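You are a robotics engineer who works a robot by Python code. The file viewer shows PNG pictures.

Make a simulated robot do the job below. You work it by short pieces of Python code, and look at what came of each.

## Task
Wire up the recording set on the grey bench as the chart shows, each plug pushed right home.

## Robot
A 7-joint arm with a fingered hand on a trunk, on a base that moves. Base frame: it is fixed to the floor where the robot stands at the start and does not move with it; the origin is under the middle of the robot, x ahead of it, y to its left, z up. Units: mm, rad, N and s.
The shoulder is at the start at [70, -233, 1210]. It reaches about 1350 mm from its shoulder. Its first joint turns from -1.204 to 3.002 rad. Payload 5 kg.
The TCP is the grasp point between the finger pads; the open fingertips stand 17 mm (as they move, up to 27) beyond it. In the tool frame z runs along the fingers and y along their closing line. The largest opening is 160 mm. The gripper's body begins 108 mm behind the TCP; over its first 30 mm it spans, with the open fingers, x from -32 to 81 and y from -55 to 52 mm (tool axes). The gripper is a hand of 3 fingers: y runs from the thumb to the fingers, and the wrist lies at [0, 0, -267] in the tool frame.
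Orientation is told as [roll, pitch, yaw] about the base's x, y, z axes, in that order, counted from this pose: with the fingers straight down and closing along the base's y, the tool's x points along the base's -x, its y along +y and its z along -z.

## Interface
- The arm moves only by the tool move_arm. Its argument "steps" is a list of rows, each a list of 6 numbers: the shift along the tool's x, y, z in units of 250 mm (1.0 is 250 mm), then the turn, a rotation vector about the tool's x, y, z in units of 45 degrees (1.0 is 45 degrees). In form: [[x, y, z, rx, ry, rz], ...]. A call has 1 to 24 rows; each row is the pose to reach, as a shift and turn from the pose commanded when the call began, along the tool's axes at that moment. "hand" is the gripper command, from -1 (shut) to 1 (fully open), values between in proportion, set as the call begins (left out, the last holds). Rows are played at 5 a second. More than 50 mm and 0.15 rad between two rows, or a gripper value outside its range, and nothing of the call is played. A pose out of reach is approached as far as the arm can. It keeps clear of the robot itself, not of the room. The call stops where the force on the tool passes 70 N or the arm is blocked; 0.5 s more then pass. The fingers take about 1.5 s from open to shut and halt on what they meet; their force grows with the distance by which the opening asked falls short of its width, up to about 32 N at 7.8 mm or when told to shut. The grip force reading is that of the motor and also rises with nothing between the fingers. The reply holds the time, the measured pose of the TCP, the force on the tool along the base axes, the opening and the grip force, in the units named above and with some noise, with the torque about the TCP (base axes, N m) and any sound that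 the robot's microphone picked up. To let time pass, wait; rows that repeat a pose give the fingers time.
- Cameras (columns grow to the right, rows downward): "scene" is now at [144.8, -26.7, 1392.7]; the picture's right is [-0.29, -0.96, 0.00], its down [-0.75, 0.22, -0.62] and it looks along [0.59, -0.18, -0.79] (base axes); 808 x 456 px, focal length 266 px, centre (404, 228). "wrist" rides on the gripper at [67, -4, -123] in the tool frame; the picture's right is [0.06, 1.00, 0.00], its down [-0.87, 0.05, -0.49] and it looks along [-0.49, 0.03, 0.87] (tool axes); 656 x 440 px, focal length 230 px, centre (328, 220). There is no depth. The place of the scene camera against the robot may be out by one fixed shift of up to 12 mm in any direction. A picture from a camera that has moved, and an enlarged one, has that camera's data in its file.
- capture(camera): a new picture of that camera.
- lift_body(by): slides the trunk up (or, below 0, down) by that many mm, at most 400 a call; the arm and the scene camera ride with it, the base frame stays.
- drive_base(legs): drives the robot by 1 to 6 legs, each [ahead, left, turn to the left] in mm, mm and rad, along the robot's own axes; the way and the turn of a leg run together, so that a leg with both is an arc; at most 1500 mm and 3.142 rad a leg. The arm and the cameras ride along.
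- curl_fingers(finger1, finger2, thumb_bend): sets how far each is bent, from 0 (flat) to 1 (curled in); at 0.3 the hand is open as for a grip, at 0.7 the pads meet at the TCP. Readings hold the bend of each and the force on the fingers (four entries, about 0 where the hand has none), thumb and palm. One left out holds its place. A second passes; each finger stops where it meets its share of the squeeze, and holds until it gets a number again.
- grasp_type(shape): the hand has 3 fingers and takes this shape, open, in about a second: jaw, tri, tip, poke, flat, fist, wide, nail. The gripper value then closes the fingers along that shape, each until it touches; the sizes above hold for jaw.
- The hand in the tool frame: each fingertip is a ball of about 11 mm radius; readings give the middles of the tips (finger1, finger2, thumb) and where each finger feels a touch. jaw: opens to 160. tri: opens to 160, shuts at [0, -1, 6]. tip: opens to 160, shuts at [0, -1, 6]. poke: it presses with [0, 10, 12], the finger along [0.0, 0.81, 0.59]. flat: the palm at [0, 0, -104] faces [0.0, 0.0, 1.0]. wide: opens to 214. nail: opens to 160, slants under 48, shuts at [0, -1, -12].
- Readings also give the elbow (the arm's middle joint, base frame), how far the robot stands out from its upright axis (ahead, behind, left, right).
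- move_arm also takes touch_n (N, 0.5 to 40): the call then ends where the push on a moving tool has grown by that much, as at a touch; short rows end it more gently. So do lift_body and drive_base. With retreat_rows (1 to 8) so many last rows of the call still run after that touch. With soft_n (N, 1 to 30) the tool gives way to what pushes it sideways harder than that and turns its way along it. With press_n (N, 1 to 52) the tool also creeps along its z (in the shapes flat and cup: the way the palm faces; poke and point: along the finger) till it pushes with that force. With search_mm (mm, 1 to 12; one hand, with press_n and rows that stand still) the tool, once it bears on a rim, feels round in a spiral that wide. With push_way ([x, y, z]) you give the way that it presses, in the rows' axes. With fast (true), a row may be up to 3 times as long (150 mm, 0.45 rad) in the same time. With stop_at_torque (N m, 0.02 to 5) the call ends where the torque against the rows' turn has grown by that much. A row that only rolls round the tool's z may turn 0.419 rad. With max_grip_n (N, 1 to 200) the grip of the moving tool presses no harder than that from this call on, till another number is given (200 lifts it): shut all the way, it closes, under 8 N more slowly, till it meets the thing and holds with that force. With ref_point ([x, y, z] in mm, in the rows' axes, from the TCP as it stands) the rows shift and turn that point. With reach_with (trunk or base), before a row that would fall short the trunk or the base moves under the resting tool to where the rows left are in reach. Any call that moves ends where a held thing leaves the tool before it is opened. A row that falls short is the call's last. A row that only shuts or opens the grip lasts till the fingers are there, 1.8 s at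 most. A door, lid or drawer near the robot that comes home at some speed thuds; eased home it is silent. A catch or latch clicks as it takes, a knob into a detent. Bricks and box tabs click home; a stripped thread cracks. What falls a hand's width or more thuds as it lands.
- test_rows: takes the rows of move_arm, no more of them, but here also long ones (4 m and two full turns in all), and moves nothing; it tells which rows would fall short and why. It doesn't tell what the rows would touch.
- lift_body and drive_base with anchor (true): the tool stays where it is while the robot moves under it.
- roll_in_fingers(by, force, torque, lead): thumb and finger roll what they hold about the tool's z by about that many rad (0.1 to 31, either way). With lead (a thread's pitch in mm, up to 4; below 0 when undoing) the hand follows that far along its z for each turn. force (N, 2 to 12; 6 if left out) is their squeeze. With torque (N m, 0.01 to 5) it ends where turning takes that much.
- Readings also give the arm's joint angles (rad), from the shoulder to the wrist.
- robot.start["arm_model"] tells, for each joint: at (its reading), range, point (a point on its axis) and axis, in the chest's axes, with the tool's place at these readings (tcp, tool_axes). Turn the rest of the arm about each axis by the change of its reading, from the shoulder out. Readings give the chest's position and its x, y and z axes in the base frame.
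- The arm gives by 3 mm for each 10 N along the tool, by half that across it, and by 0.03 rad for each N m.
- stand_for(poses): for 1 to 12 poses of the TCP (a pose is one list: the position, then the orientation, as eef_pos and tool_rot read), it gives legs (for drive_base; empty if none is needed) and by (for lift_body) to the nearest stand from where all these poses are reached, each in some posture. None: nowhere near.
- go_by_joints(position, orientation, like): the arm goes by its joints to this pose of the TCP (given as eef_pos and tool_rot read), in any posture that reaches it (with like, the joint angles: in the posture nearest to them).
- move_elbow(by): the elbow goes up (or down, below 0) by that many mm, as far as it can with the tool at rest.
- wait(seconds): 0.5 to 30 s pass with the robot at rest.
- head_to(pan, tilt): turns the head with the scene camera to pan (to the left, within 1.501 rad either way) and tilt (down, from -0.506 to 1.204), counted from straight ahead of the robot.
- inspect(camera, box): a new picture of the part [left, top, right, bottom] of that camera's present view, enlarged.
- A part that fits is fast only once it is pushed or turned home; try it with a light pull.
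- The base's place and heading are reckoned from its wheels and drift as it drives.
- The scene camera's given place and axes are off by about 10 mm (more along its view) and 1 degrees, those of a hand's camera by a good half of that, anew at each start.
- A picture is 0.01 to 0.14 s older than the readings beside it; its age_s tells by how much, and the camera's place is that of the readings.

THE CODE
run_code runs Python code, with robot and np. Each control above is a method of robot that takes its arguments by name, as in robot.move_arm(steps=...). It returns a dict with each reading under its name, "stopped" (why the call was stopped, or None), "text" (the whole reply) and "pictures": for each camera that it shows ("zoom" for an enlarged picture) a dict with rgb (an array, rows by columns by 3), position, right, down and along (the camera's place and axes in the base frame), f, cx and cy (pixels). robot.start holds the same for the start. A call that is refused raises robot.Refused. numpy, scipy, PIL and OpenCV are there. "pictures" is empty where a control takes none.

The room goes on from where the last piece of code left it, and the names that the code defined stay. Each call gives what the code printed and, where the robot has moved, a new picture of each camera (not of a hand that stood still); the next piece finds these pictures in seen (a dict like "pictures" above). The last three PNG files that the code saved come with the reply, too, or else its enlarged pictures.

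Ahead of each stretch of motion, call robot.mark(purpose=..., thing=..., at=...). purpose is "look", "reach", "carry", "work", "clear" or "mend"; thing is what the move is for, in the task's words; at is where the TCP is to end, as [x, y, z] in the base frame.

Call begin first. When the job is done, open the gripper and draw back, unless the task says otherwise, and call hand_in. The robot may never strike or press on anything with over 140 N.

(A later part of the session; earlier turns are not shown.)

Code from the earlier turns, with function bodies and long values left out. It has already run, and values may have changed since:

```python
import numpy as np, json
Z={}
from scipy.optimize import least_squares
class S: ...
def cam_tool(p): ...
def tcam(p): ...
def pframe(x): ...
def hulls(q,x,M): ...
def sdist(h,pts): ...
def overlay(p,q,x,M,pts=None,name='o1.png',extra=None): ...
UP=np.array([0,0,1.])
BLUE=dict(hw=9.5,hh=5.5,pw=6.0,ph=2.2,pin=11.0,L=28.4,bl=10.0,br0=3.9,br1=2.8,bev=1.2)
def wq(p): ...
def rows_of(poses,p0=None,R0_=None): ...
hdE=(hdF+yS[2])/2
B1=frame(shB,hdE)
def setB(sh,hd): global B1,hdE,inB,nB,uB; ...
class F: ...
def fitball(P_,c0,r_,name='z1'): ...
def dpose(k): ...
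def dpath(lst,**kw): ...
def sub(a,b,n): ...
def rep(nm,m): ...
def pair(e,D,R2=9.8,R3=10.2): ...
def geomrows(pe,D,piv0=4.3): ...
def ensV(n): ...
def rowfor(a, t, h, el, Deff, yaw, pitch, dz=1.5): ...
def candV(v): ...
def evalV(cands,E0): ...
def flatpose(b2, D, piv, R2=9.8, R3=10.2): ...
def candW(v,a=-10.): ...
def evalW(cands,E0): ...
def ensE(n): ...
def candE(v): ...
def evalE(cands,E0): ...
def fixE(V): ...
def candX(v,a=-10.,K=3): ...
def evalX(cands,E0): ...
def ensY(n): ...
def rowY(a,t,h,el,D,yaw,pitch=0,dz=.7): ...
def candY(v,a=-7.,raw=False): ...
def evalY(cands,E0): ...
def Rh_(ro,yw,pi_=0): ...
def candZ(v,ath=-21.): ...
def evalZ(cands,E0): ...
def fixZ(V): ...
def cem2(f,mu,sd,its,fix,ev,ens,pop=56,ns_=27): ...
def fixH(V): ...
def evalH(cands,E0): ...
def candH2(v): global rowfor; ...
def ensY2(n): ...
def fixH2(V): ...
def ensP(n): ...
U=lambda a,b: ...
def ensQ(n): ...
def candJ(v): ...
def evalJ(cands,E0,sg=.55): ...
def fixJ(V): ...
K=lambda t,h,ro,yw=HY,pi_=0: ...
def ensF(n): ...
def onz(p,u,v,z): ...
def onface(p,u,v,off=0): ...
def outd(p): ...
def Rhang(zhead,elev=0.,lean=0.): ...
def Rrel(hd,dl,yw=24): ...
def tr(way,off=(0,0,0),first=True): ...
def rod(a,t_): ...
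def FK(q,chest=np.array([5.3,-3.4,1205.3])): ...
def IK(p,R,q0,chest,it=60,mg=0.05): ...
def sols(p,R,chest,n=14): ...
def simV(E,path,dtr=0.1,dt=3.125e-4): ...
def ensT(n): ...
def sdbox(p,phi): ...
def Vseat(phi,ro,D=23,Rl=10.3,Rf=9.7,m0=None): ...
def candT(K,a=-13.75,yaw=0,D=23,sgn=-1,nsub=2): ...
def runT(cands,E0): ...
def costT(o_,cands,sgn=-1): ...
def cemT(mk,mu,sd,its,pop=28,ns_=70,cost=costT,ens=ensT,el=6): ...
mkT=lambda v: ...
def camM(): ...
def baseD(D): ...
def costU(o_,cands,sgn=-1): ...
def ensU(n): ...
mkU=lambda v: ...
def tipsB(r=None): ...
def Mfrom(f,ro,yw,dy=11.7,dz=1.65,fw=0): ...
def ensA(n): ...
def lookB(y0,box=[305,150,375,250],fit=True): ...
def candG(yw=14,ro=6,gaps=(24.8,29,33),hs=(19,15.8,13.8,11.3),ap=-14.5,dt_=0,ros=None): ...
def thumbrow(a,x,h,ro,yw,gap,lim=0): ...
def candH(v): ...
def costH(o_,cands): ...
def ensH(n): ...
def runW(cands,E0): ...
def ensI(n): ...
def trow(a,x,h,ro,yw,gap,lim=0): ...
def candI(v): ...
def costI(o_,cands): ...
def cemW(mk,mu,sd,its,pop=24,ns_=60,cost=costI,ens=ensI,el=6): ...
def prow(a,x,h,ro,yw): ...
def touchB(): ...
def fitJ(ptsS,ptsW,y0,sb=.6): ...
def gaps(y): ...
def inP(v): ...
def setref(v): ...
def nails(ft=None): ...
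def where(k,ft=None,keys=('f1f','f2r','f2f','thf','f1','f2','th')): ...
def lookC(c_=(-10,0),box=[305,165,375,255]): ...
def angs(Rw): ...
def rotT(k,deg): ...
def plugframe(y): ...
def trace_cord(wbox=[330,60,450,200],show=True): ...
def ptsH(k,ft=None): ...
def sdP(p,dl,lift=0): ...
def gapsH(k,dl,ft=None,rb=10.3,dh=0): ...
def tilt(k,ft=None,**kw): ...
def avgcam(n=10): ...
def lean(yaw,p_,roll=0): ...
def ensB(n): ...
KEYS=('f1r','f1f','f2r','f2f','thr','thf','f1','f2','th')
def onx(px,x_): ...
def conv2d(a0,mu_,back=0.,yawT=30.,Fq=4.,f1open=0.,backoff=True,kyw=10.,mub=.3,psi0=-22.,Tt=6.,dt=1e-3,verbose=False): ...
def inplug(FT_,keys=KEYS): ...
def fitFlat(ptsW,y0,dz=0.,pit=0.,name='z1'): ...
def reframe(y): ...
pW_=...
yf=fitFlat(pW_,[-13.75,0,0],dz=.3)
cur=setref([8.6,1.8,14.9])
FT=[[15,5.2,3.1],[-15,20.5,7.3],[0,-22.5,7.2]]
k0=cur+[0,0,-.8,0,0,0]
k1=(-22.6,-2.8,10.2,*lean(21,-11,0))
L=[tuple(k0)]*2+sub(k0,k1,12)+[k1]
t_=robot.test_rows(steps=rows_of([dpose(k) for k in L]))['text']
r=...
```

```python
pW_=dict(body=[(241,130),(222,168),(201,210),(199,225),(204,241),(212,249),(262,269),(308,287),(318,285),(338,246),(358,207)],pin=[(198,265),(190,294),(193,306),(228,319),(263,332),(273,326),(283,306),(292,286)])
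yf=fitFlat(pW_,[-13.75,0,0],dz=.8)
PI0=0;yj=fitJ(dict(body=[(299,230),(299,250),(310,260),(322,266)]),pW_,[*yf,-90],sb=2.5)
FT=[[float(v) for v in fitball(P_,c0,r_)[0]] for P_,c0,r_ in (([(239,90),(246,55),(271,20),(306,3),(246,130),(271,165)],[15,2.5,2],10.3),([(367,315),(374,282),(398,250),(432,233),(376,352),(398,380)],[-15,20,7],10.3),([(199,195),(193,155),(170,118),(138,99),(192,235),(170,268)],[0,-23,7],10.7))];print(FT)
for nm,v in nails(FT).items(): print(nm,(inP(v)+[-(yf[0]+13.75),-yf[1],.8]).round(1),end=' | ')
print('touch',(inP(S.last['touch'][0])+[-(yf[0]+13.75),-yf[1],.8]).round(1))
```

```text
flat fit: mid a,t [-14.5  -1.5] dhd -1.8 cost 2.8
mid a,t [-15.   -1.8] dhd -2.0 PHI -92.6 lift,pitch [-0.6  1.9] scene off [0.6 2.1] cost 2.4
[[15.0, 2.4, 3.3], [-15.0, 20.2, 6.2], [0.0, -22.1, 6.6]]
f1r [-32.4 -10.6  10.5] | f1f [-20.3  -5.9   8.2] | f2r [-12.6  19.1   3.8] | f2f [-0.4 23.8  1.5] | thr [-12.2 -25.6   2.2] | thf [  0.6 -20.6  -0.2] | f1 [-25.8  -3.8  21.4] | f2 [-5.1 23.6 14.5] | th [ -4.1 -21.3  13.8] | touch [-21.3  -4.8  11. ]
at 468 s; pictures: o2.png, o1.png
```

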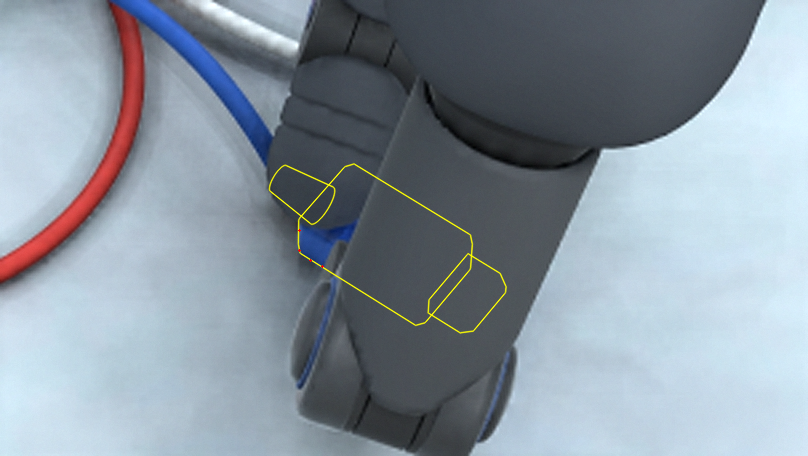

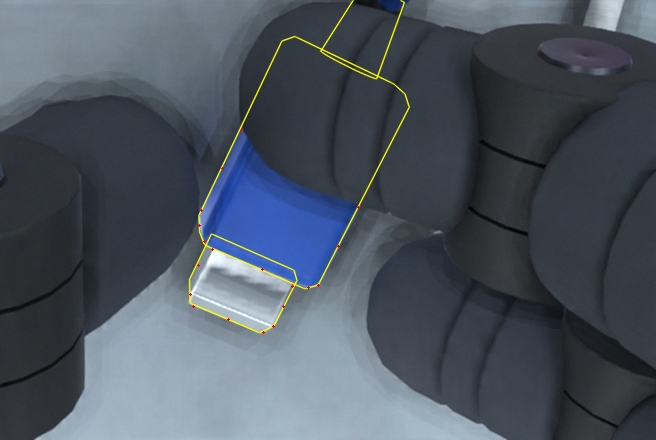

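```python
reframe(yf)
cur=setref([9.0,-.9,13.3]);print(cur.round(1));F.pos[2]=cur[2]=11.
k1=cur+[-2.3,2.0,0,-.6,0,0];L=sub(cur,k1,3)
robot.mark(purpose='reach',thing=S.thing,at=[float(v) for v in dpose(L[-1])[0]])
r=dpath(L)
r=robot.curl_fingers(finger1=0.733,finger2=0.683,thumb_bend=0.641);r=robot.wait(seconds=1.5);S.last=r;print(r['fingertips'],r['bend'],r['finger forces'],r.get('touch'),r['wrist_force'])
lookC((-10,0),[312,170,372,258])
```

```text
[-20.9  -4.9   9.5   4.2  22.3  11.9]
None [1.0, 0.0, 0.0, 0.0, 0.0, 0.0] [[8.8, -1.8, 13.3], None, None] tips [[15.0, 1.9, 2.2], [-15.5, 20.0, 6.3], [0.1, -24.1, 5.9]] w 15.1 F [0.3, 0.3, 0.3] meas-cmd [ 1.9  0.8 -1. ]
[[14.6, 3.0, 1.9], [-14.9, 15.3, 6.6], [0.1, -24.1, 5.9]] [0.73, 0.68, 0.65] [1.4, 0.0, 0.0, 0.0, 0.1, 0.0] [[8.9, -0.9, 13.4], None, None] [0.7, 0.2, 2.6]
ref [-24.5  -0.5  11. ] cmd [-23.2  -2.9  11. ] [ 3.6 22.4 11.8]
{'f1r': [-35.3, -6.0, 12.7], 'f1f': [-23.4, -0.9, 10.3], 'f2r': [-15.1, 18.9, 3.6], 'f2f': [-3.1, 24.0, 1.2], 'thr': [-14.2, -23.1, 3.8], 'thf': [-1.5, -17.8, 1.3], 'f1': [-28.9, 1.1, 23.4], 'f2': [-7.7, 23.7, 14.2], 'th': [-6.2, -18.4, 15.3]}
  touch f1 [-24.4  -0.5  10. ]
at 472 s; pictures: scene, wrist, z1.png, zs.png
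```

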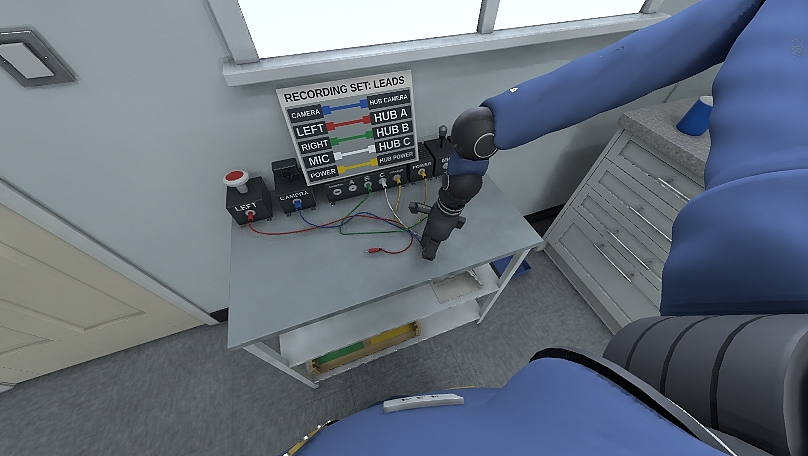

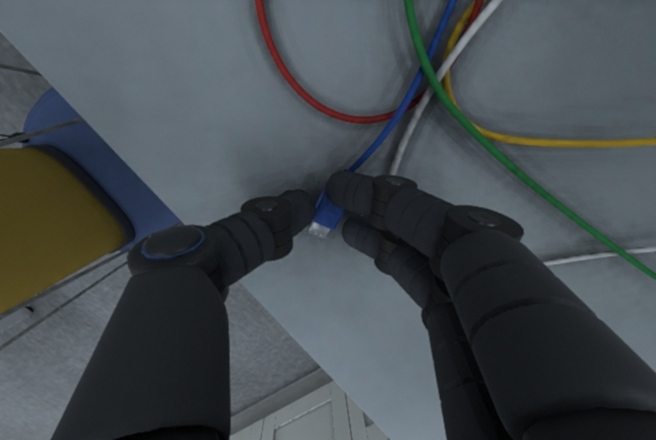

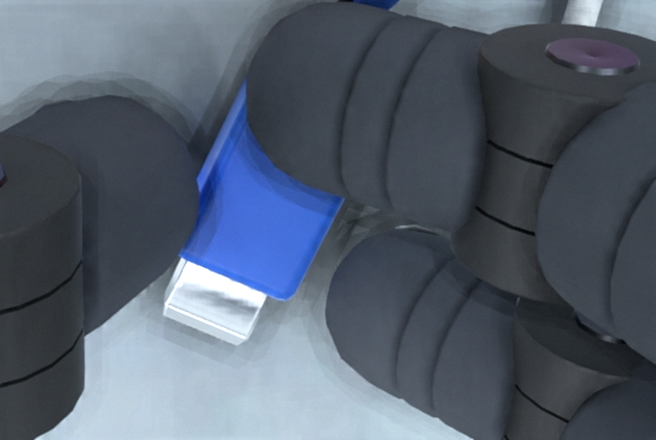

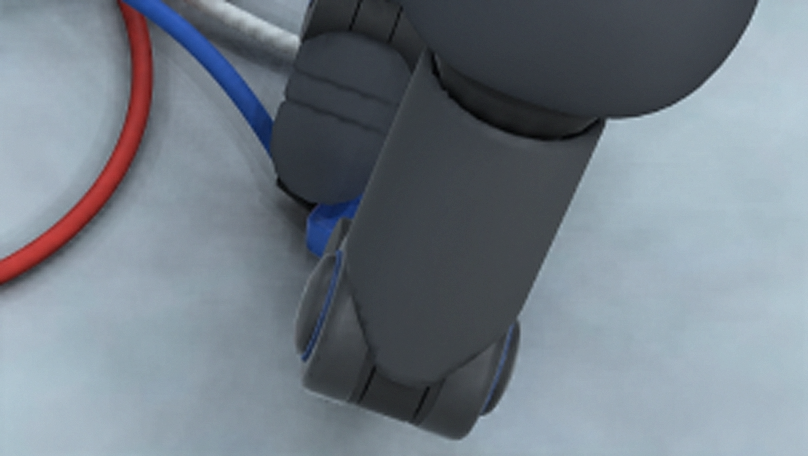

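```python
pW_=dict(body=[(245,83),(222,128),(198,175),(182,252),(185,259),(235,281),(282,301),(292,296),(318,246),(343,199)],pin=[(172,280),(164,303),(166,317),(202,331),(238,345),(248,339),(257,318),(267,297)])
for pit in (0,5,10,15): yf=fitFlat(pW_,[-13.75,0,0],dz=0,pit=pit)
PI0=8;yj=fitJ(dict(body=[(306,218),(306,240),(312,251),(321,257),(318,205)],boot=[(277,184),(290,196),(303,207)]),pW_,[*yf,-90],sb=2.5)
FT=[[float(v) for v in fitball(P_,c0,r_)[0]] for P_,c0,r_ in (([(246,92),(253,57),(278,22),(313,4),(253,132),(278,167)],[15,3,2],10.3),([(327,312),(334,279),(358,247),(392,230),(336,349),(358,377)],[-15,15,6.5],10.3),([(199,195),(193,155),(170,118),(138,99),(192,235),(170,268)],[0,-23,7],10.7))];print(FT)
Rp_,c_=plugframe(yj);inplug(FT);print('touch',(Rp_.T@(inP(S.last['touch'][0])-c_)-[13.75,0,0]).round(1))
```

```text
flat fit: mid a,t [-14.2   2.2] dhd -0.3 cost 6.4
flat fit: mid a,t [-14.9   2. ] dhd -1.2 cost 3.2
flat fit: mid a,t [-15.4   1.8] dhd -2.6 cost 6.9
flat fit: mid a,t [-15.6   1.5] dhd -3.9 cost 14.5
mid a,t [-14.8   2. ] dhd -0.8 PHI -92.2 lift,pitch [-0.2  3.2] scene off [ 1.1 -0.4] cost 5.1
[[15.0, 3.2, 3.0], [-15.0, 15.1, 6.4], [0.0, -22.1, 6.6]]
f1r a, up, far [-34.5   6.9   7.9] | f1f a, up, far [-22.8   3.6   2.8] | f2r a, up, far [-14.2  -3.2 -16.6] | f2f a, up, far [ -2.5  -6.4 -21.7] | thr a, up, far [-13.8  -2.2  23.4] | thf a, up, far [-1.4 -5.6 17.9] | f1 a, up, far [-27.6  17.    0.4] | f2 a, up, far [ -6.4   6.8 -22. ] | th a, up, far [-5.2  8.7 18.1] | 
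touch [-23.1   5.2   2.4]
at 472 s; pictures: o2.png, o1.png
```

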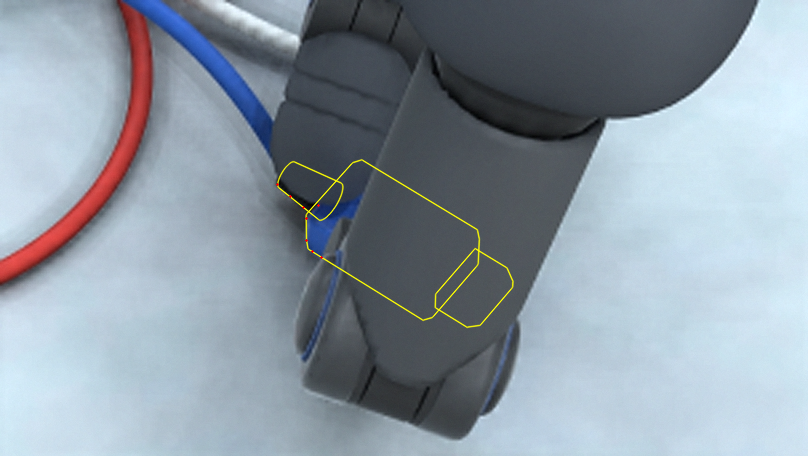

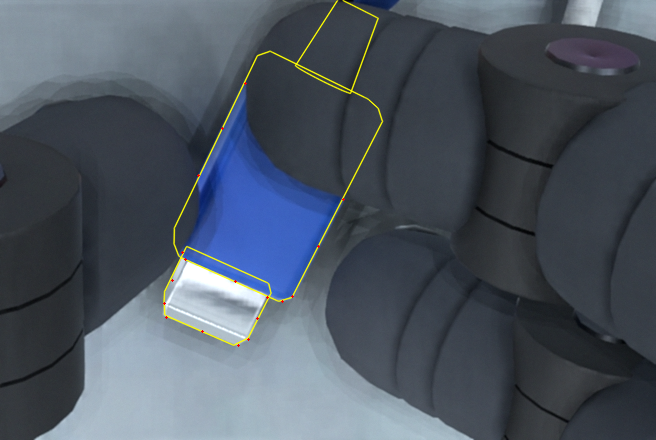

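```python
robot.mark(purpose='reach',thing=S.thing,at=[float(v) for v in S.p])
r=robot.curl_fingers(finger1=0.744,finger2=0.692,thumb_bend=0.630);r=robot.wait(seconds=0.7);S.last=r;print(r['fingertips'],r['bend'],r['finger forces'],r.get('touch'),r['wrist_force'])
lookC((-10,0),[312,170,372,258])
```

```text
[[14.7, 3.5, -0.4], [-14.5, 11.9, 6.5], [-0.2, -25.4, 5.3]] [0.74, 0.69, 0.64] [0.1, 0.1, 0.1, 0.1, 0.1, 0.0] None [0.2, -0.4, 0.2]
ref [-24.5  -0.5  10.6] cmd [-23.2  -2.9  11. ] [ 3.6 22.4 11.8]
{'f1r': [-35.3, -5.4, 14.6], 'f1f': [-23.3, -0.3, 12.2], 'f2r': [-14.2, 15.6, 3.2], 'f2f': [-2.3, 20.7, 0.8], 'thr': [-13.4, -24.2, 3.9], 'thf': [-0.7, -18.8, 1.3], 'f1': [-28.8, 1.5, 25.3], 'f2': [-6.9, 20.4, 13.8], 'th': [-5.4, -19.5, 15.4]}
at 474 s; pictures: scene, wrist, z1.png, zs.png
```

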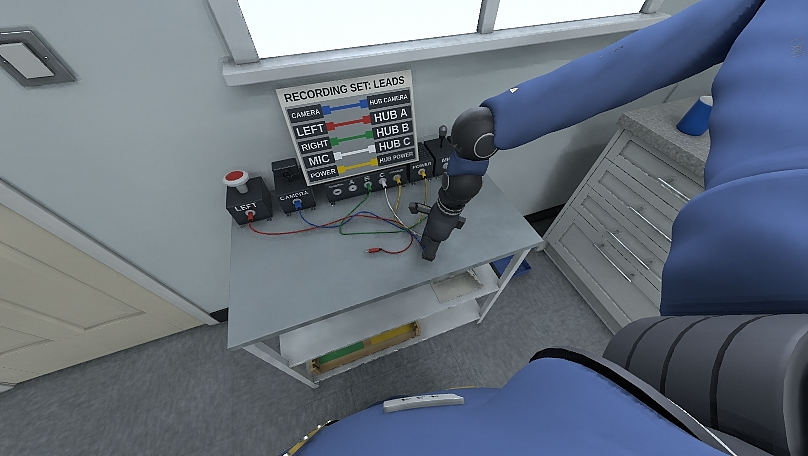

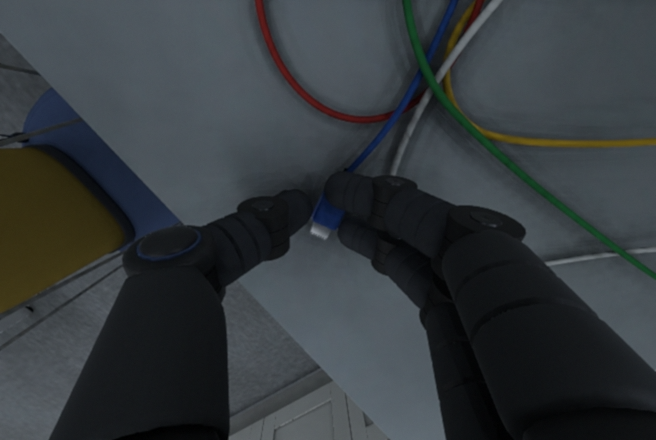

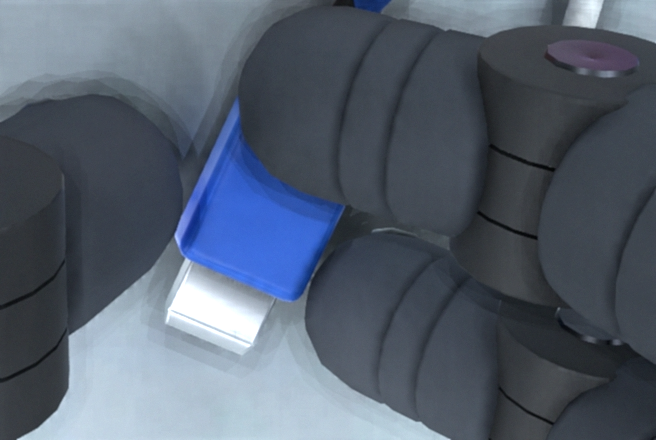

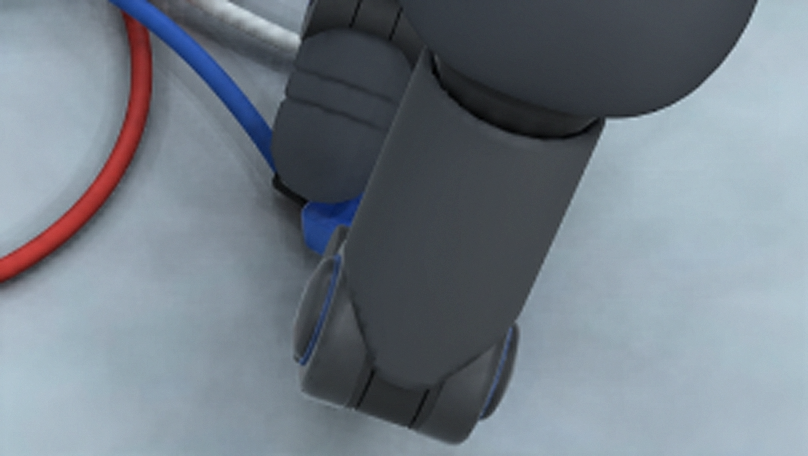

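```python
pW_=dict(body=[(237,100),(217,142),(196,187),(175,233),(178,247),(187,260),(235,281),(287,302),(299,297),(322,250),(344,206)],pin=[(174,285),(166,312),(168,324),(205,340),(242,354),(252,347),(264,322),(276,299)])
for pit in (5,10,15): yf=fitFlat(pW_,[-13.75,0,0],dz=.3,pit=pit)
PI0=10;yj=fitJ(dict(body=[(301,214),(302,238),(309,249),(321,256),(310,203)],boot=[(273,181),(285,192),(298,203)]),pW_,[*yf,-90],sb=1.5)
FT=[[float(v) for v in fitball(P_,c0,r_)[0]] for P_,c0,r_ in (([(239,97),(246,62),(271,27),(306,9),(246,137),(271,172)],[15,2,1],10.3),([(305,312),(312,280),(336,249),(370,232),(314,350),(336,378)],[-15,12,6.5],10.3),([(182,195),(176,155),(153,118),(121,99),(175,235),(153,268)],[0,-25,7],10.7))];print(FT)
Rp_,c_=plugframe(yj);inplug(FT)
```

```text
flat fit: mid a,t [-14.4   2.3] dhd 0.4 cost 7.2
flat fit: mid a,t [-15.1   2.1] dhd -0.7 cost 1.5
flat fit: mid a,t [-15.5   1.9] dhd -1.5 cost 3.2
mid a,t [-15.3   1.9] dhd -0.6 PHI -91.7 lift,pitch [0.4 8.6] scene off [ 0.7 -0.6] cost 6.2
[[15.0, 2.4, 1.5], [-15.0, 12.3, 5.8], [0.0, -24.2, 6.5]]
f1r a, up, far [-32.8   7.9   8.7] | f1f a, up, far [-21.4   3.6   3.7] | f2r a, up, far [-13.   -4.8 -14.1] | f2f a, up, far [ -1.6  -9.  -19.2] | thr a, up, far [-13.2  -4.6  25.3] | thf a, up, far [-1.1 -9.1 19.9] | f1 a, up, far [-25.   17.4   1.2] | f2 a, up, far [ -4.2   4.5 -19.3] | th a, up, far [-3.6  5.5 20.2] |
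at 474 s; pictures: o2.png, o1.png
```

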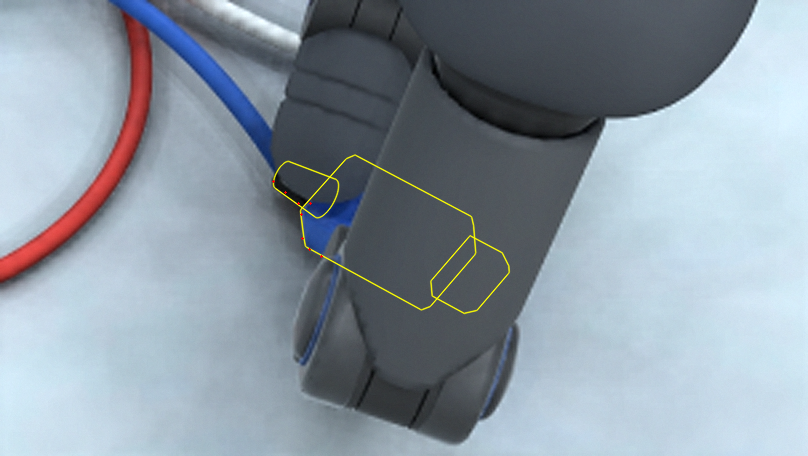

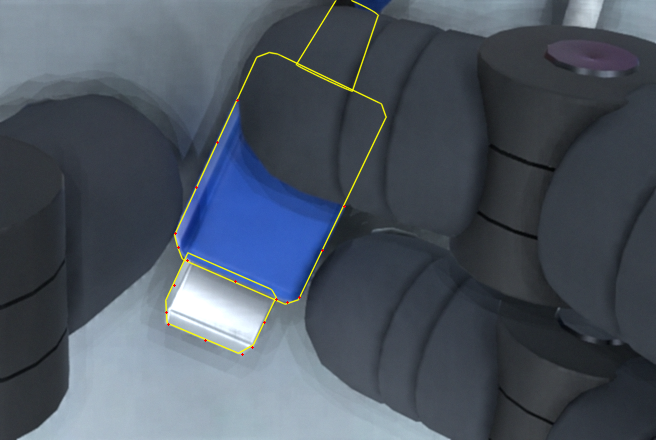

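```python
cur=setref([0,-6,6]);print(cur.round(1))
k1=cur+[-3.2,0,-.5,0,0,0];L=sub(cur,k1,4)
robot.mark(purpose='reach',thing=S.thing,at=[float(v) for v in dpose(L[-1])[0]])
r=dpath(L)
lookC((-10,0),[312,170,372,258])
```

```text
[-13.1  -1.7  15.9   3.6  22.3  11.9]
None [0.2, 0.1, 0.1, 0.1, 0.6, 0.0] [None, None, [-6.6, -29.4, 19.5]] tips [[14.8, 2.0, 0.1], [-14.5, 11.9, 6.5], [-0.2, -25.4, 5.3]] w 17.1 F [0.9, -0.3, 0.0] meas-cmd [ 1.2  0.3 -0.4]
ref [-14.5  -2.6  15.9] cmd [-16.3  -1.7  15.4] [ 3.5 22.4 11.8]
{'f1r': [-36.2, -8.1, 14.0], 'f1f': [-24.2, -3.0, 11.7], 'f2r': [-15.7, 14.6, 3.2], 'f2f': [-3.7, 19.7, 0.8], 'thr': [-14.8, -25.2, 3.9], 'thf': [-2.2, -19.8, 1.4], 'f1': [-29.8, -0.8, 24.8], 'f2': [-8.3, 19.5, 13.8], 'th': [-6.8, -20.4, 15.4]}
  touch th [ -2.2 -21.9  -0.8]
at 475 s; pictures: scene, wrist, z1.png, zs.png
```

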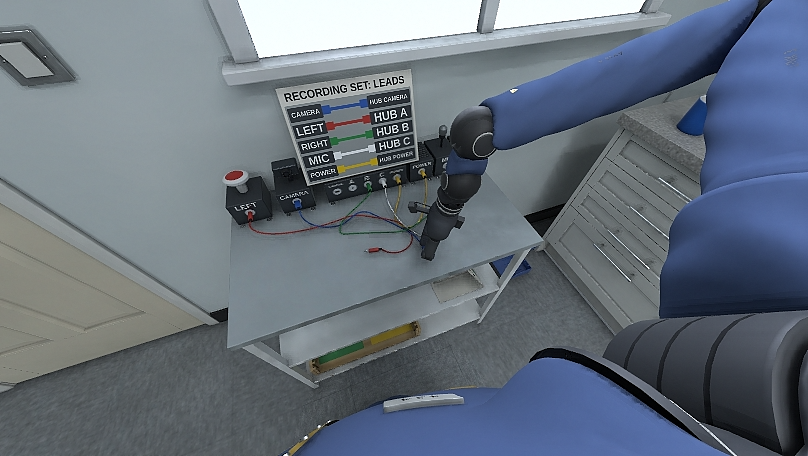

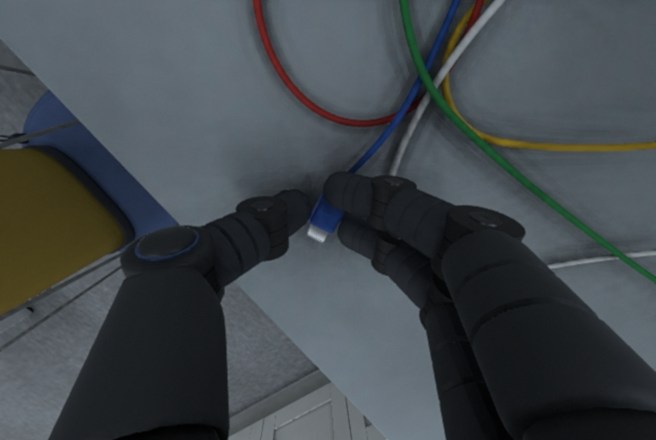

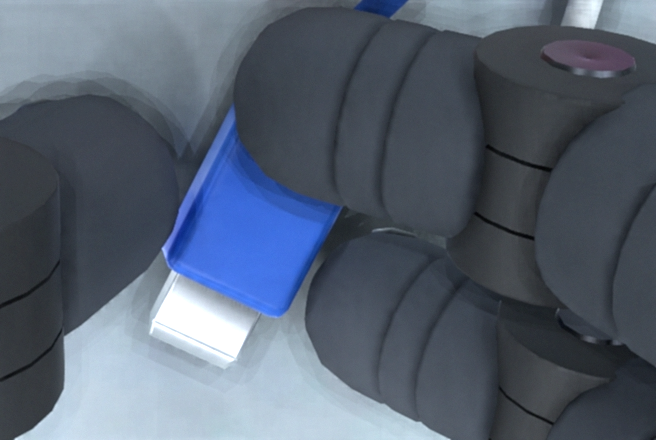

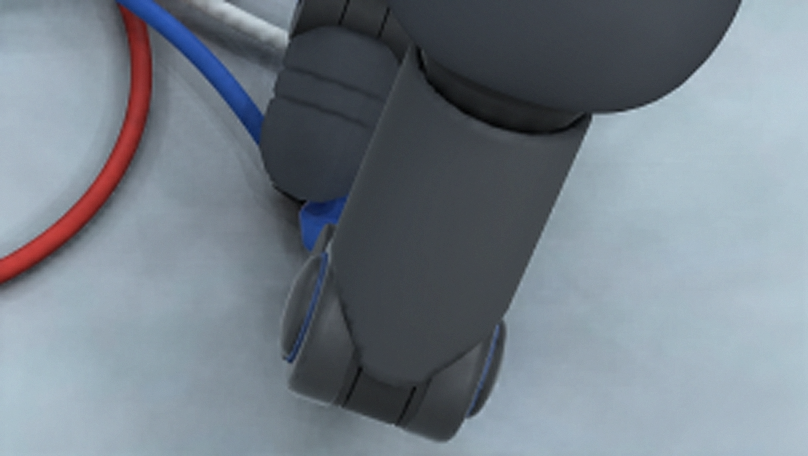

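```python
robot.mark(purpose='reach',thing=S.thing,at=[float(v) for v in S.p])
r=robot.curl_fingers(finger2=0.715,thumb_bend=0.668);print(r['fingertips'],r['bend'],r['finger forces'],r.get('touch'))
r=robot.wait(seconds=1.0);S.last=r;print(r['fingertips'],r['bend'],r['finger forces'],r.get('touch'),r['wrist_force'],r['gripper_force'])
lookC((-10,0),[312,170,372,258])
```

```text
[[14.8, 2.0, 0.1], [-15.6, 10.3, 5.7], [-0.8, -24.4, 5.8]] [0.74, 0.7, 0.65] [0.6, 1.7, 0.0, 0.0, 3.5, 0.0] [[10.0, -2.9, 12.0], [-11.4, 2.3, 6.6], [-5.6, -21.1, 12.4]]
[[14.6, 3.3, 0.3], [-15.6, 10.3, 5.7], [-0.3, -24.2, 5.1]] [0.74, 0.7, 0.65] [0.3, 1.8, 0.0, 0.0, 3.3, 0.0] [None, [-10.7, 2.3, 6.0], [-6.5, -20.3, 12.1]] [0.1, 1.5, 1.6] 2.6
ref [-15.   -3.   16.2] cmd [-16.3  -1.7  15.4] [ 3.5 22.4 11.8]
{'f1r': [-37.1, -6.9, 14.2], 'f1f': [-25.2, -1.8, 11.8], 'f2r': [-14.2, 12.9, 3.9], 'f2f': [-2.3, 17.9, 1.5], 'thr': [-15.6, -24.4, 4.5], 'thf': [-2.9, -19.1, 1.9], 'f1': [-30.6, 0.1, 24.9], 'f2': [-7.0, 18.0, 14.5], 'th': [-7.6, -19.7, 16.0]}
  touch f2 [-8.4  8.8 13.8]
  touch th [ -4.8 -13.8   7.3]
at 477 s; pictures: scene, wrist, z1.png, zs.png
```

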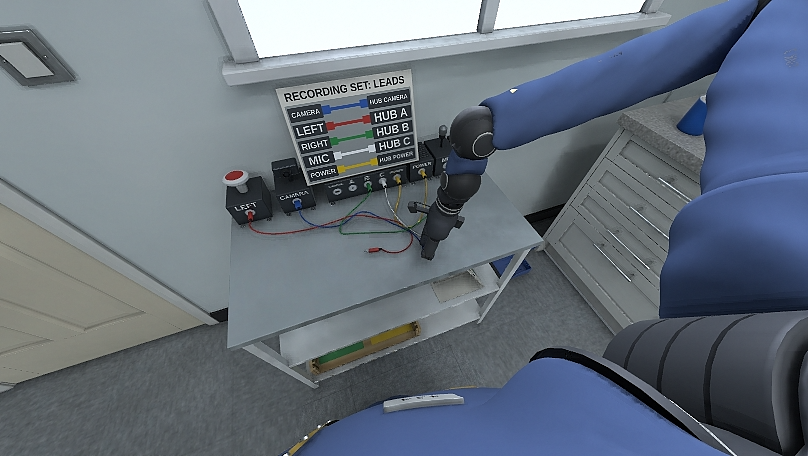

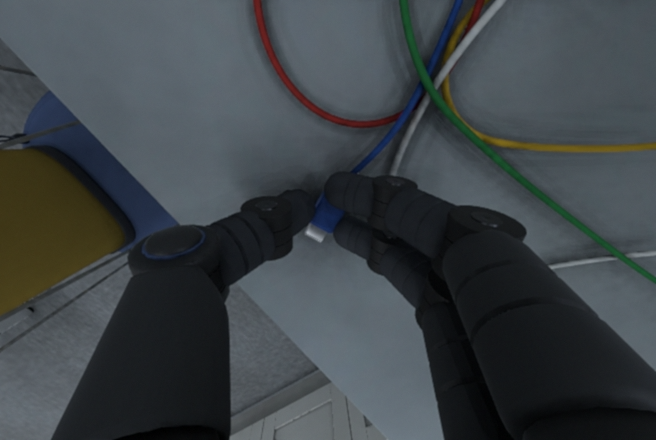

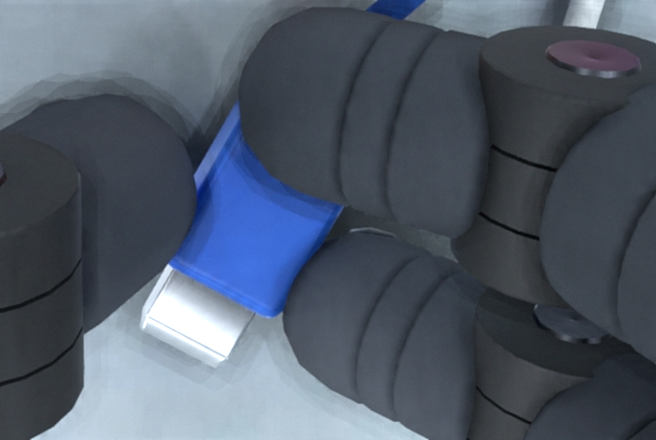

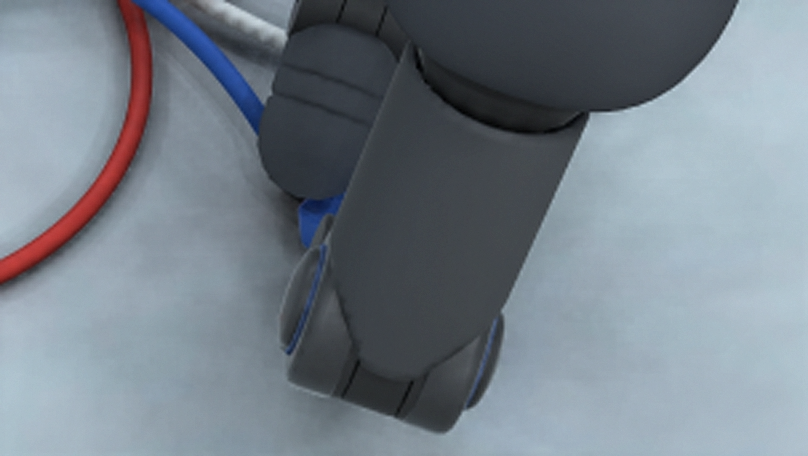

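```python
cur=setref([-7.5,-7,6]);print(cur.round(1))
k1=cur+[.5,0,5,0,0,0];L=sub(cur,k1,4)
robot.mark(purpose='carry',thing=S.thing,at=[float(v) for v in dpose(L[-1])[0]])
r=dpath(L)
lookC((-10,0),[312,170,372,258])
```

```text
[-7.8 -1.  14.7  3.6 22.3 11.9]
None [0.0, 1.7, 0.0, 0.0, 1.7, 0.1] [None, [-11.7, 1.8, 6.0], [-5.5, -14.8, 5.3]] tips [[14.6, 3.3, 0.3], [-15.6, 10.3, 5.7], [-0.3, -24.2, 5.1]] w 16.1 F [0.0, 0.1, -0.9] meas-cmd [ 0.7  1.8 -1.9]
ref [-7.3 -1.2 20.1] cmd [-7.3 -1.  19.7] [ 3.7 22.4 11.8]
{'f1r': [-36.6, -7.1, 19.5], 'f1f': [-24.7, -2.0, 17.1], 'f2r': [-13.7, 12.8, 9.3], 'f2f': [-1.8, 17.9, 6.9], 'thr': [-15.1, -24.5, 9.7], 'thf': [-2.4, -19.1, 7.2], 'f1': [-30.1, -0.1, 30.2], 'f2': [-6.5, 17.9, 19.9], 'th': [-7.1, -19.8, 21.2]}
  touch f2 [-6.9  8.6 18.9]
  touch th [-6.  -9.1 19.7]
at 478 s; pictures: scene, wrist, z1.png, zs.png
```

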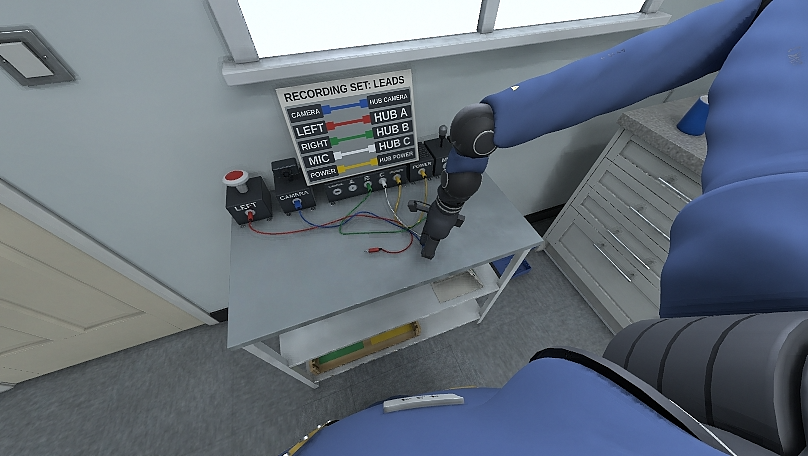

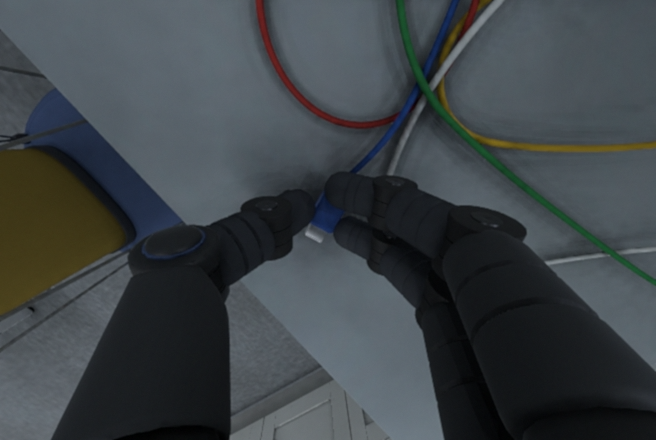

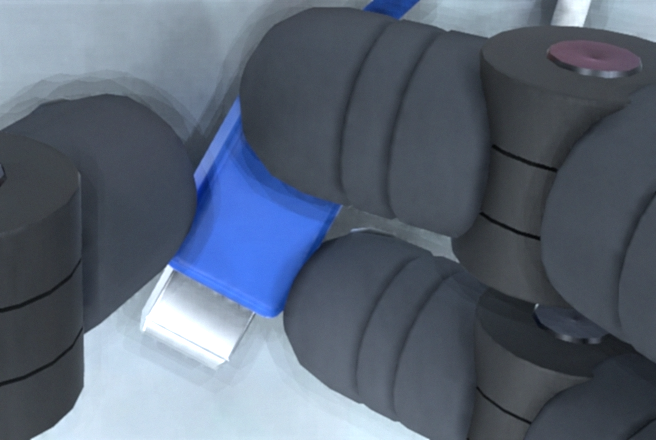

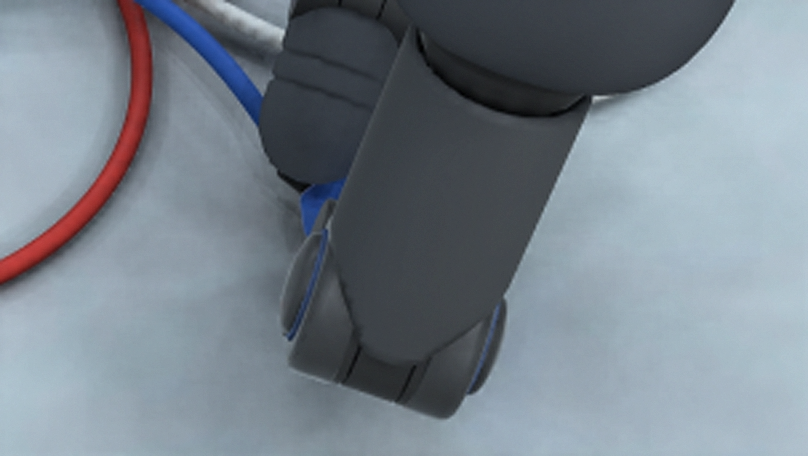

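```python
robot.mark(purpose='reach',thing=S.thing,at=[float(v) for v in S.p])
r=robot.curl_fingers(finger1=0.645);print(r['fingertips'],r['bend'],r['finger forces'],r.get('touch'))
r=robot.wait(seconds=2.0);S.last=r;print(r['fingertips'],r['bend'],r['finger forces'],r.get('touch'),r['wrist_force'],r['gripper_force'])
lookC((-10,0),[312,170,372,258])
```

```text
[[14.9, 8.7, 3.9], [-15.6, 10.3, 5.7], [-0.3, -24.2, 5.1]] [0.71, 0.7, 0.65] [0.3, 1.6, 0.0, 0.0, 1.7, 0.1] [None, [-11.1, 1.9, 5.5], [-5.4, -14.7, 5.6]]
[[14.9, 8.7, 3.9], [-15.6, 10.3, 5.7], [-0.3, -24.2, 5.1]] [0.71, 0.7, 0.65] [0.1, 1.7, 0.1, 0.0, 1.7, 0.0] [None, [-11.0, 1.9, 6.0], [-4.9, -14.4, 5.0]] [0.4, -0.6, 0.2] 1.8
ref [-7.1 -1.2 19.9] cmd [-7.3 -1.  19.7] [ 3.6 22.4 11.8]
{'f1r': [-40.0, -0.9, 16.2], 'f1f': [-28.1, 4.2, 13.8], 'f2r': [-13.5, 12.8, 9.1], 'f2f': [-1.6, 17.8, 6.7], 'thr': [-14.9, -24.5, 9.5], 'thf': [-2.2, -19.1, 7.0], 'f1': [-33.0, 4.7, 26.9], 'f2': [-6.3, 17.9, 19.7], 'th': [-6.9, -19.8, 21.0]}
  touch f2 [-7.3  8.4 18.9]
  touch th [-6.4 -9.  20. ]
at 481 s; pictures: scene, wrist, z1.png, zs.png
```

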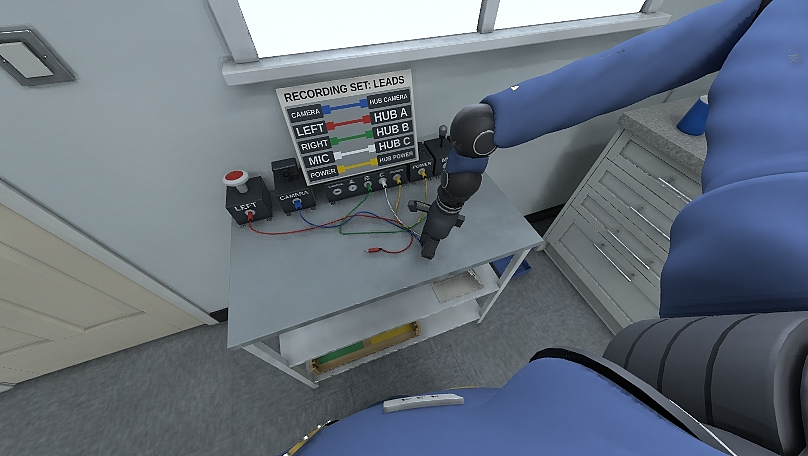

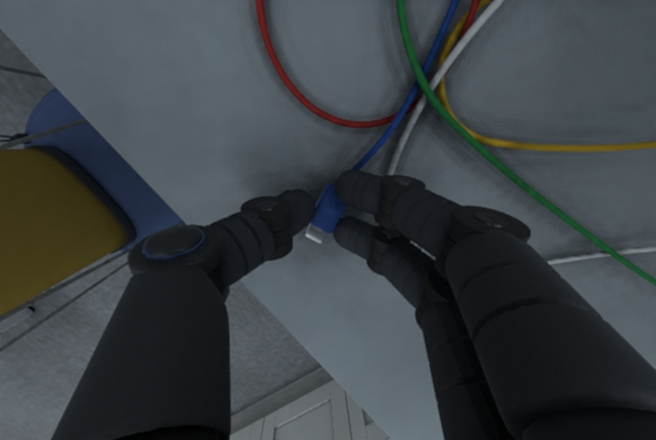

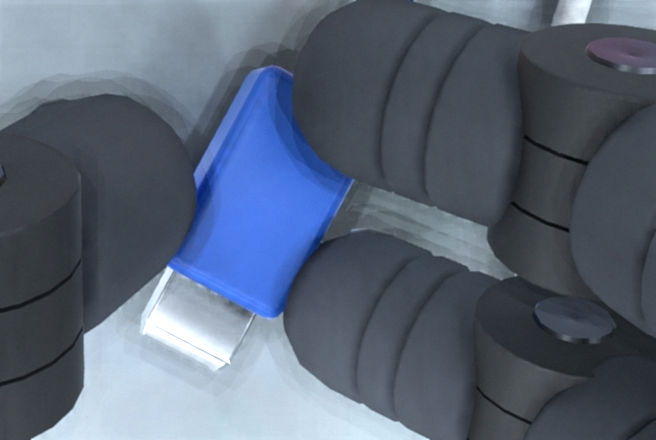

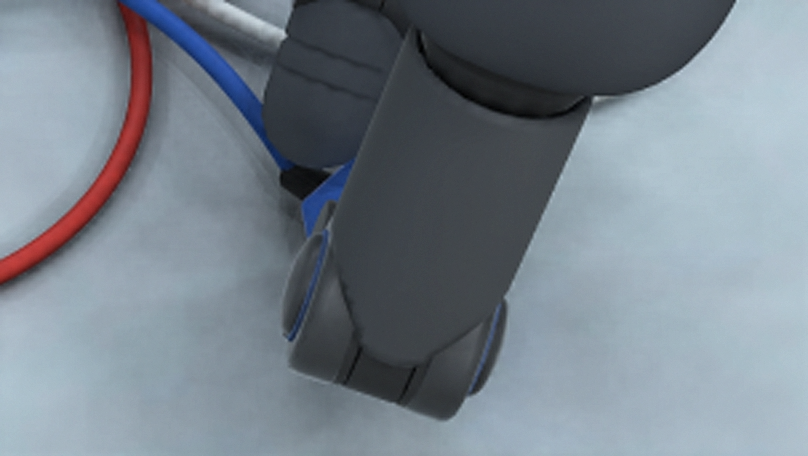

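```python
robot.mark(purpose='reach',thing=S.thing,at=[float(v) for v in S.p])
r=robot.curl_fingers(finger1=0.645);print(r['fingertips'],r['bend'],r['finger forces'],r.get('touch'))
r=robot.wait(seconds=1.5);S.last=r;print(r['fingertips'],r['bend'],r['finger forces'],r.get('touch'),r['wrist_force'],r['gripper_force'])
lookC((-10,0),[312,166,372,254])
```

```text
[[14.6, 12.7, 5.2], [-15.6, 10.3, 5.7], [-0.3, -24.2, 5.1]] [0.7, 0.7, 0.65] [0.0, 1.8, 0.1, 0.0, 1.7, 0.1] [None, [-11.7, 1.9, 6.2], [-4.9, -14.2, 5.5]]
[[14.6, 12.7, 5.2], [-15.6, 10.3, 5.7], [-0.3, -24.2, 5.1]] [0.69, 0.7, 0.65] [0.1, 1.6, 0.0, 0.1, 1.6, 0.0] [None, [-11.1, 1.7, 6.0], [-5.6, -15.2, 5.0]] [0.3, 0.0, -0.7] 1.7
ref [-7.1 -1.2 19.9] cmd [-7.3 -1.  19.7] [ 3.6 22.4 11.8]
{'f1r': [-41.8, 3.6, 15.1], 'f1f': [-29.8, 8.7, 12.8], 'f2r': [-13.5, 12.8, 9.1], 'f2f': [-1.6, 17.8, 6.7], 'thr': [-14.9, -24.5, 9.5], 'thf': [-2.2, -19.1, 7.0], 'f1': [-34.5, 8.5, 25.8], 'f2': [-6.3, 17.9, 19.7], 'th': [-6.9, -19.8, 21.0]}
  touch f2 [-7.2  8.2 18.8]
  touch th [-5.5 -9.5 19.8]
at 483 s; pictures: scene, wrist, z1.png, zs.png
```

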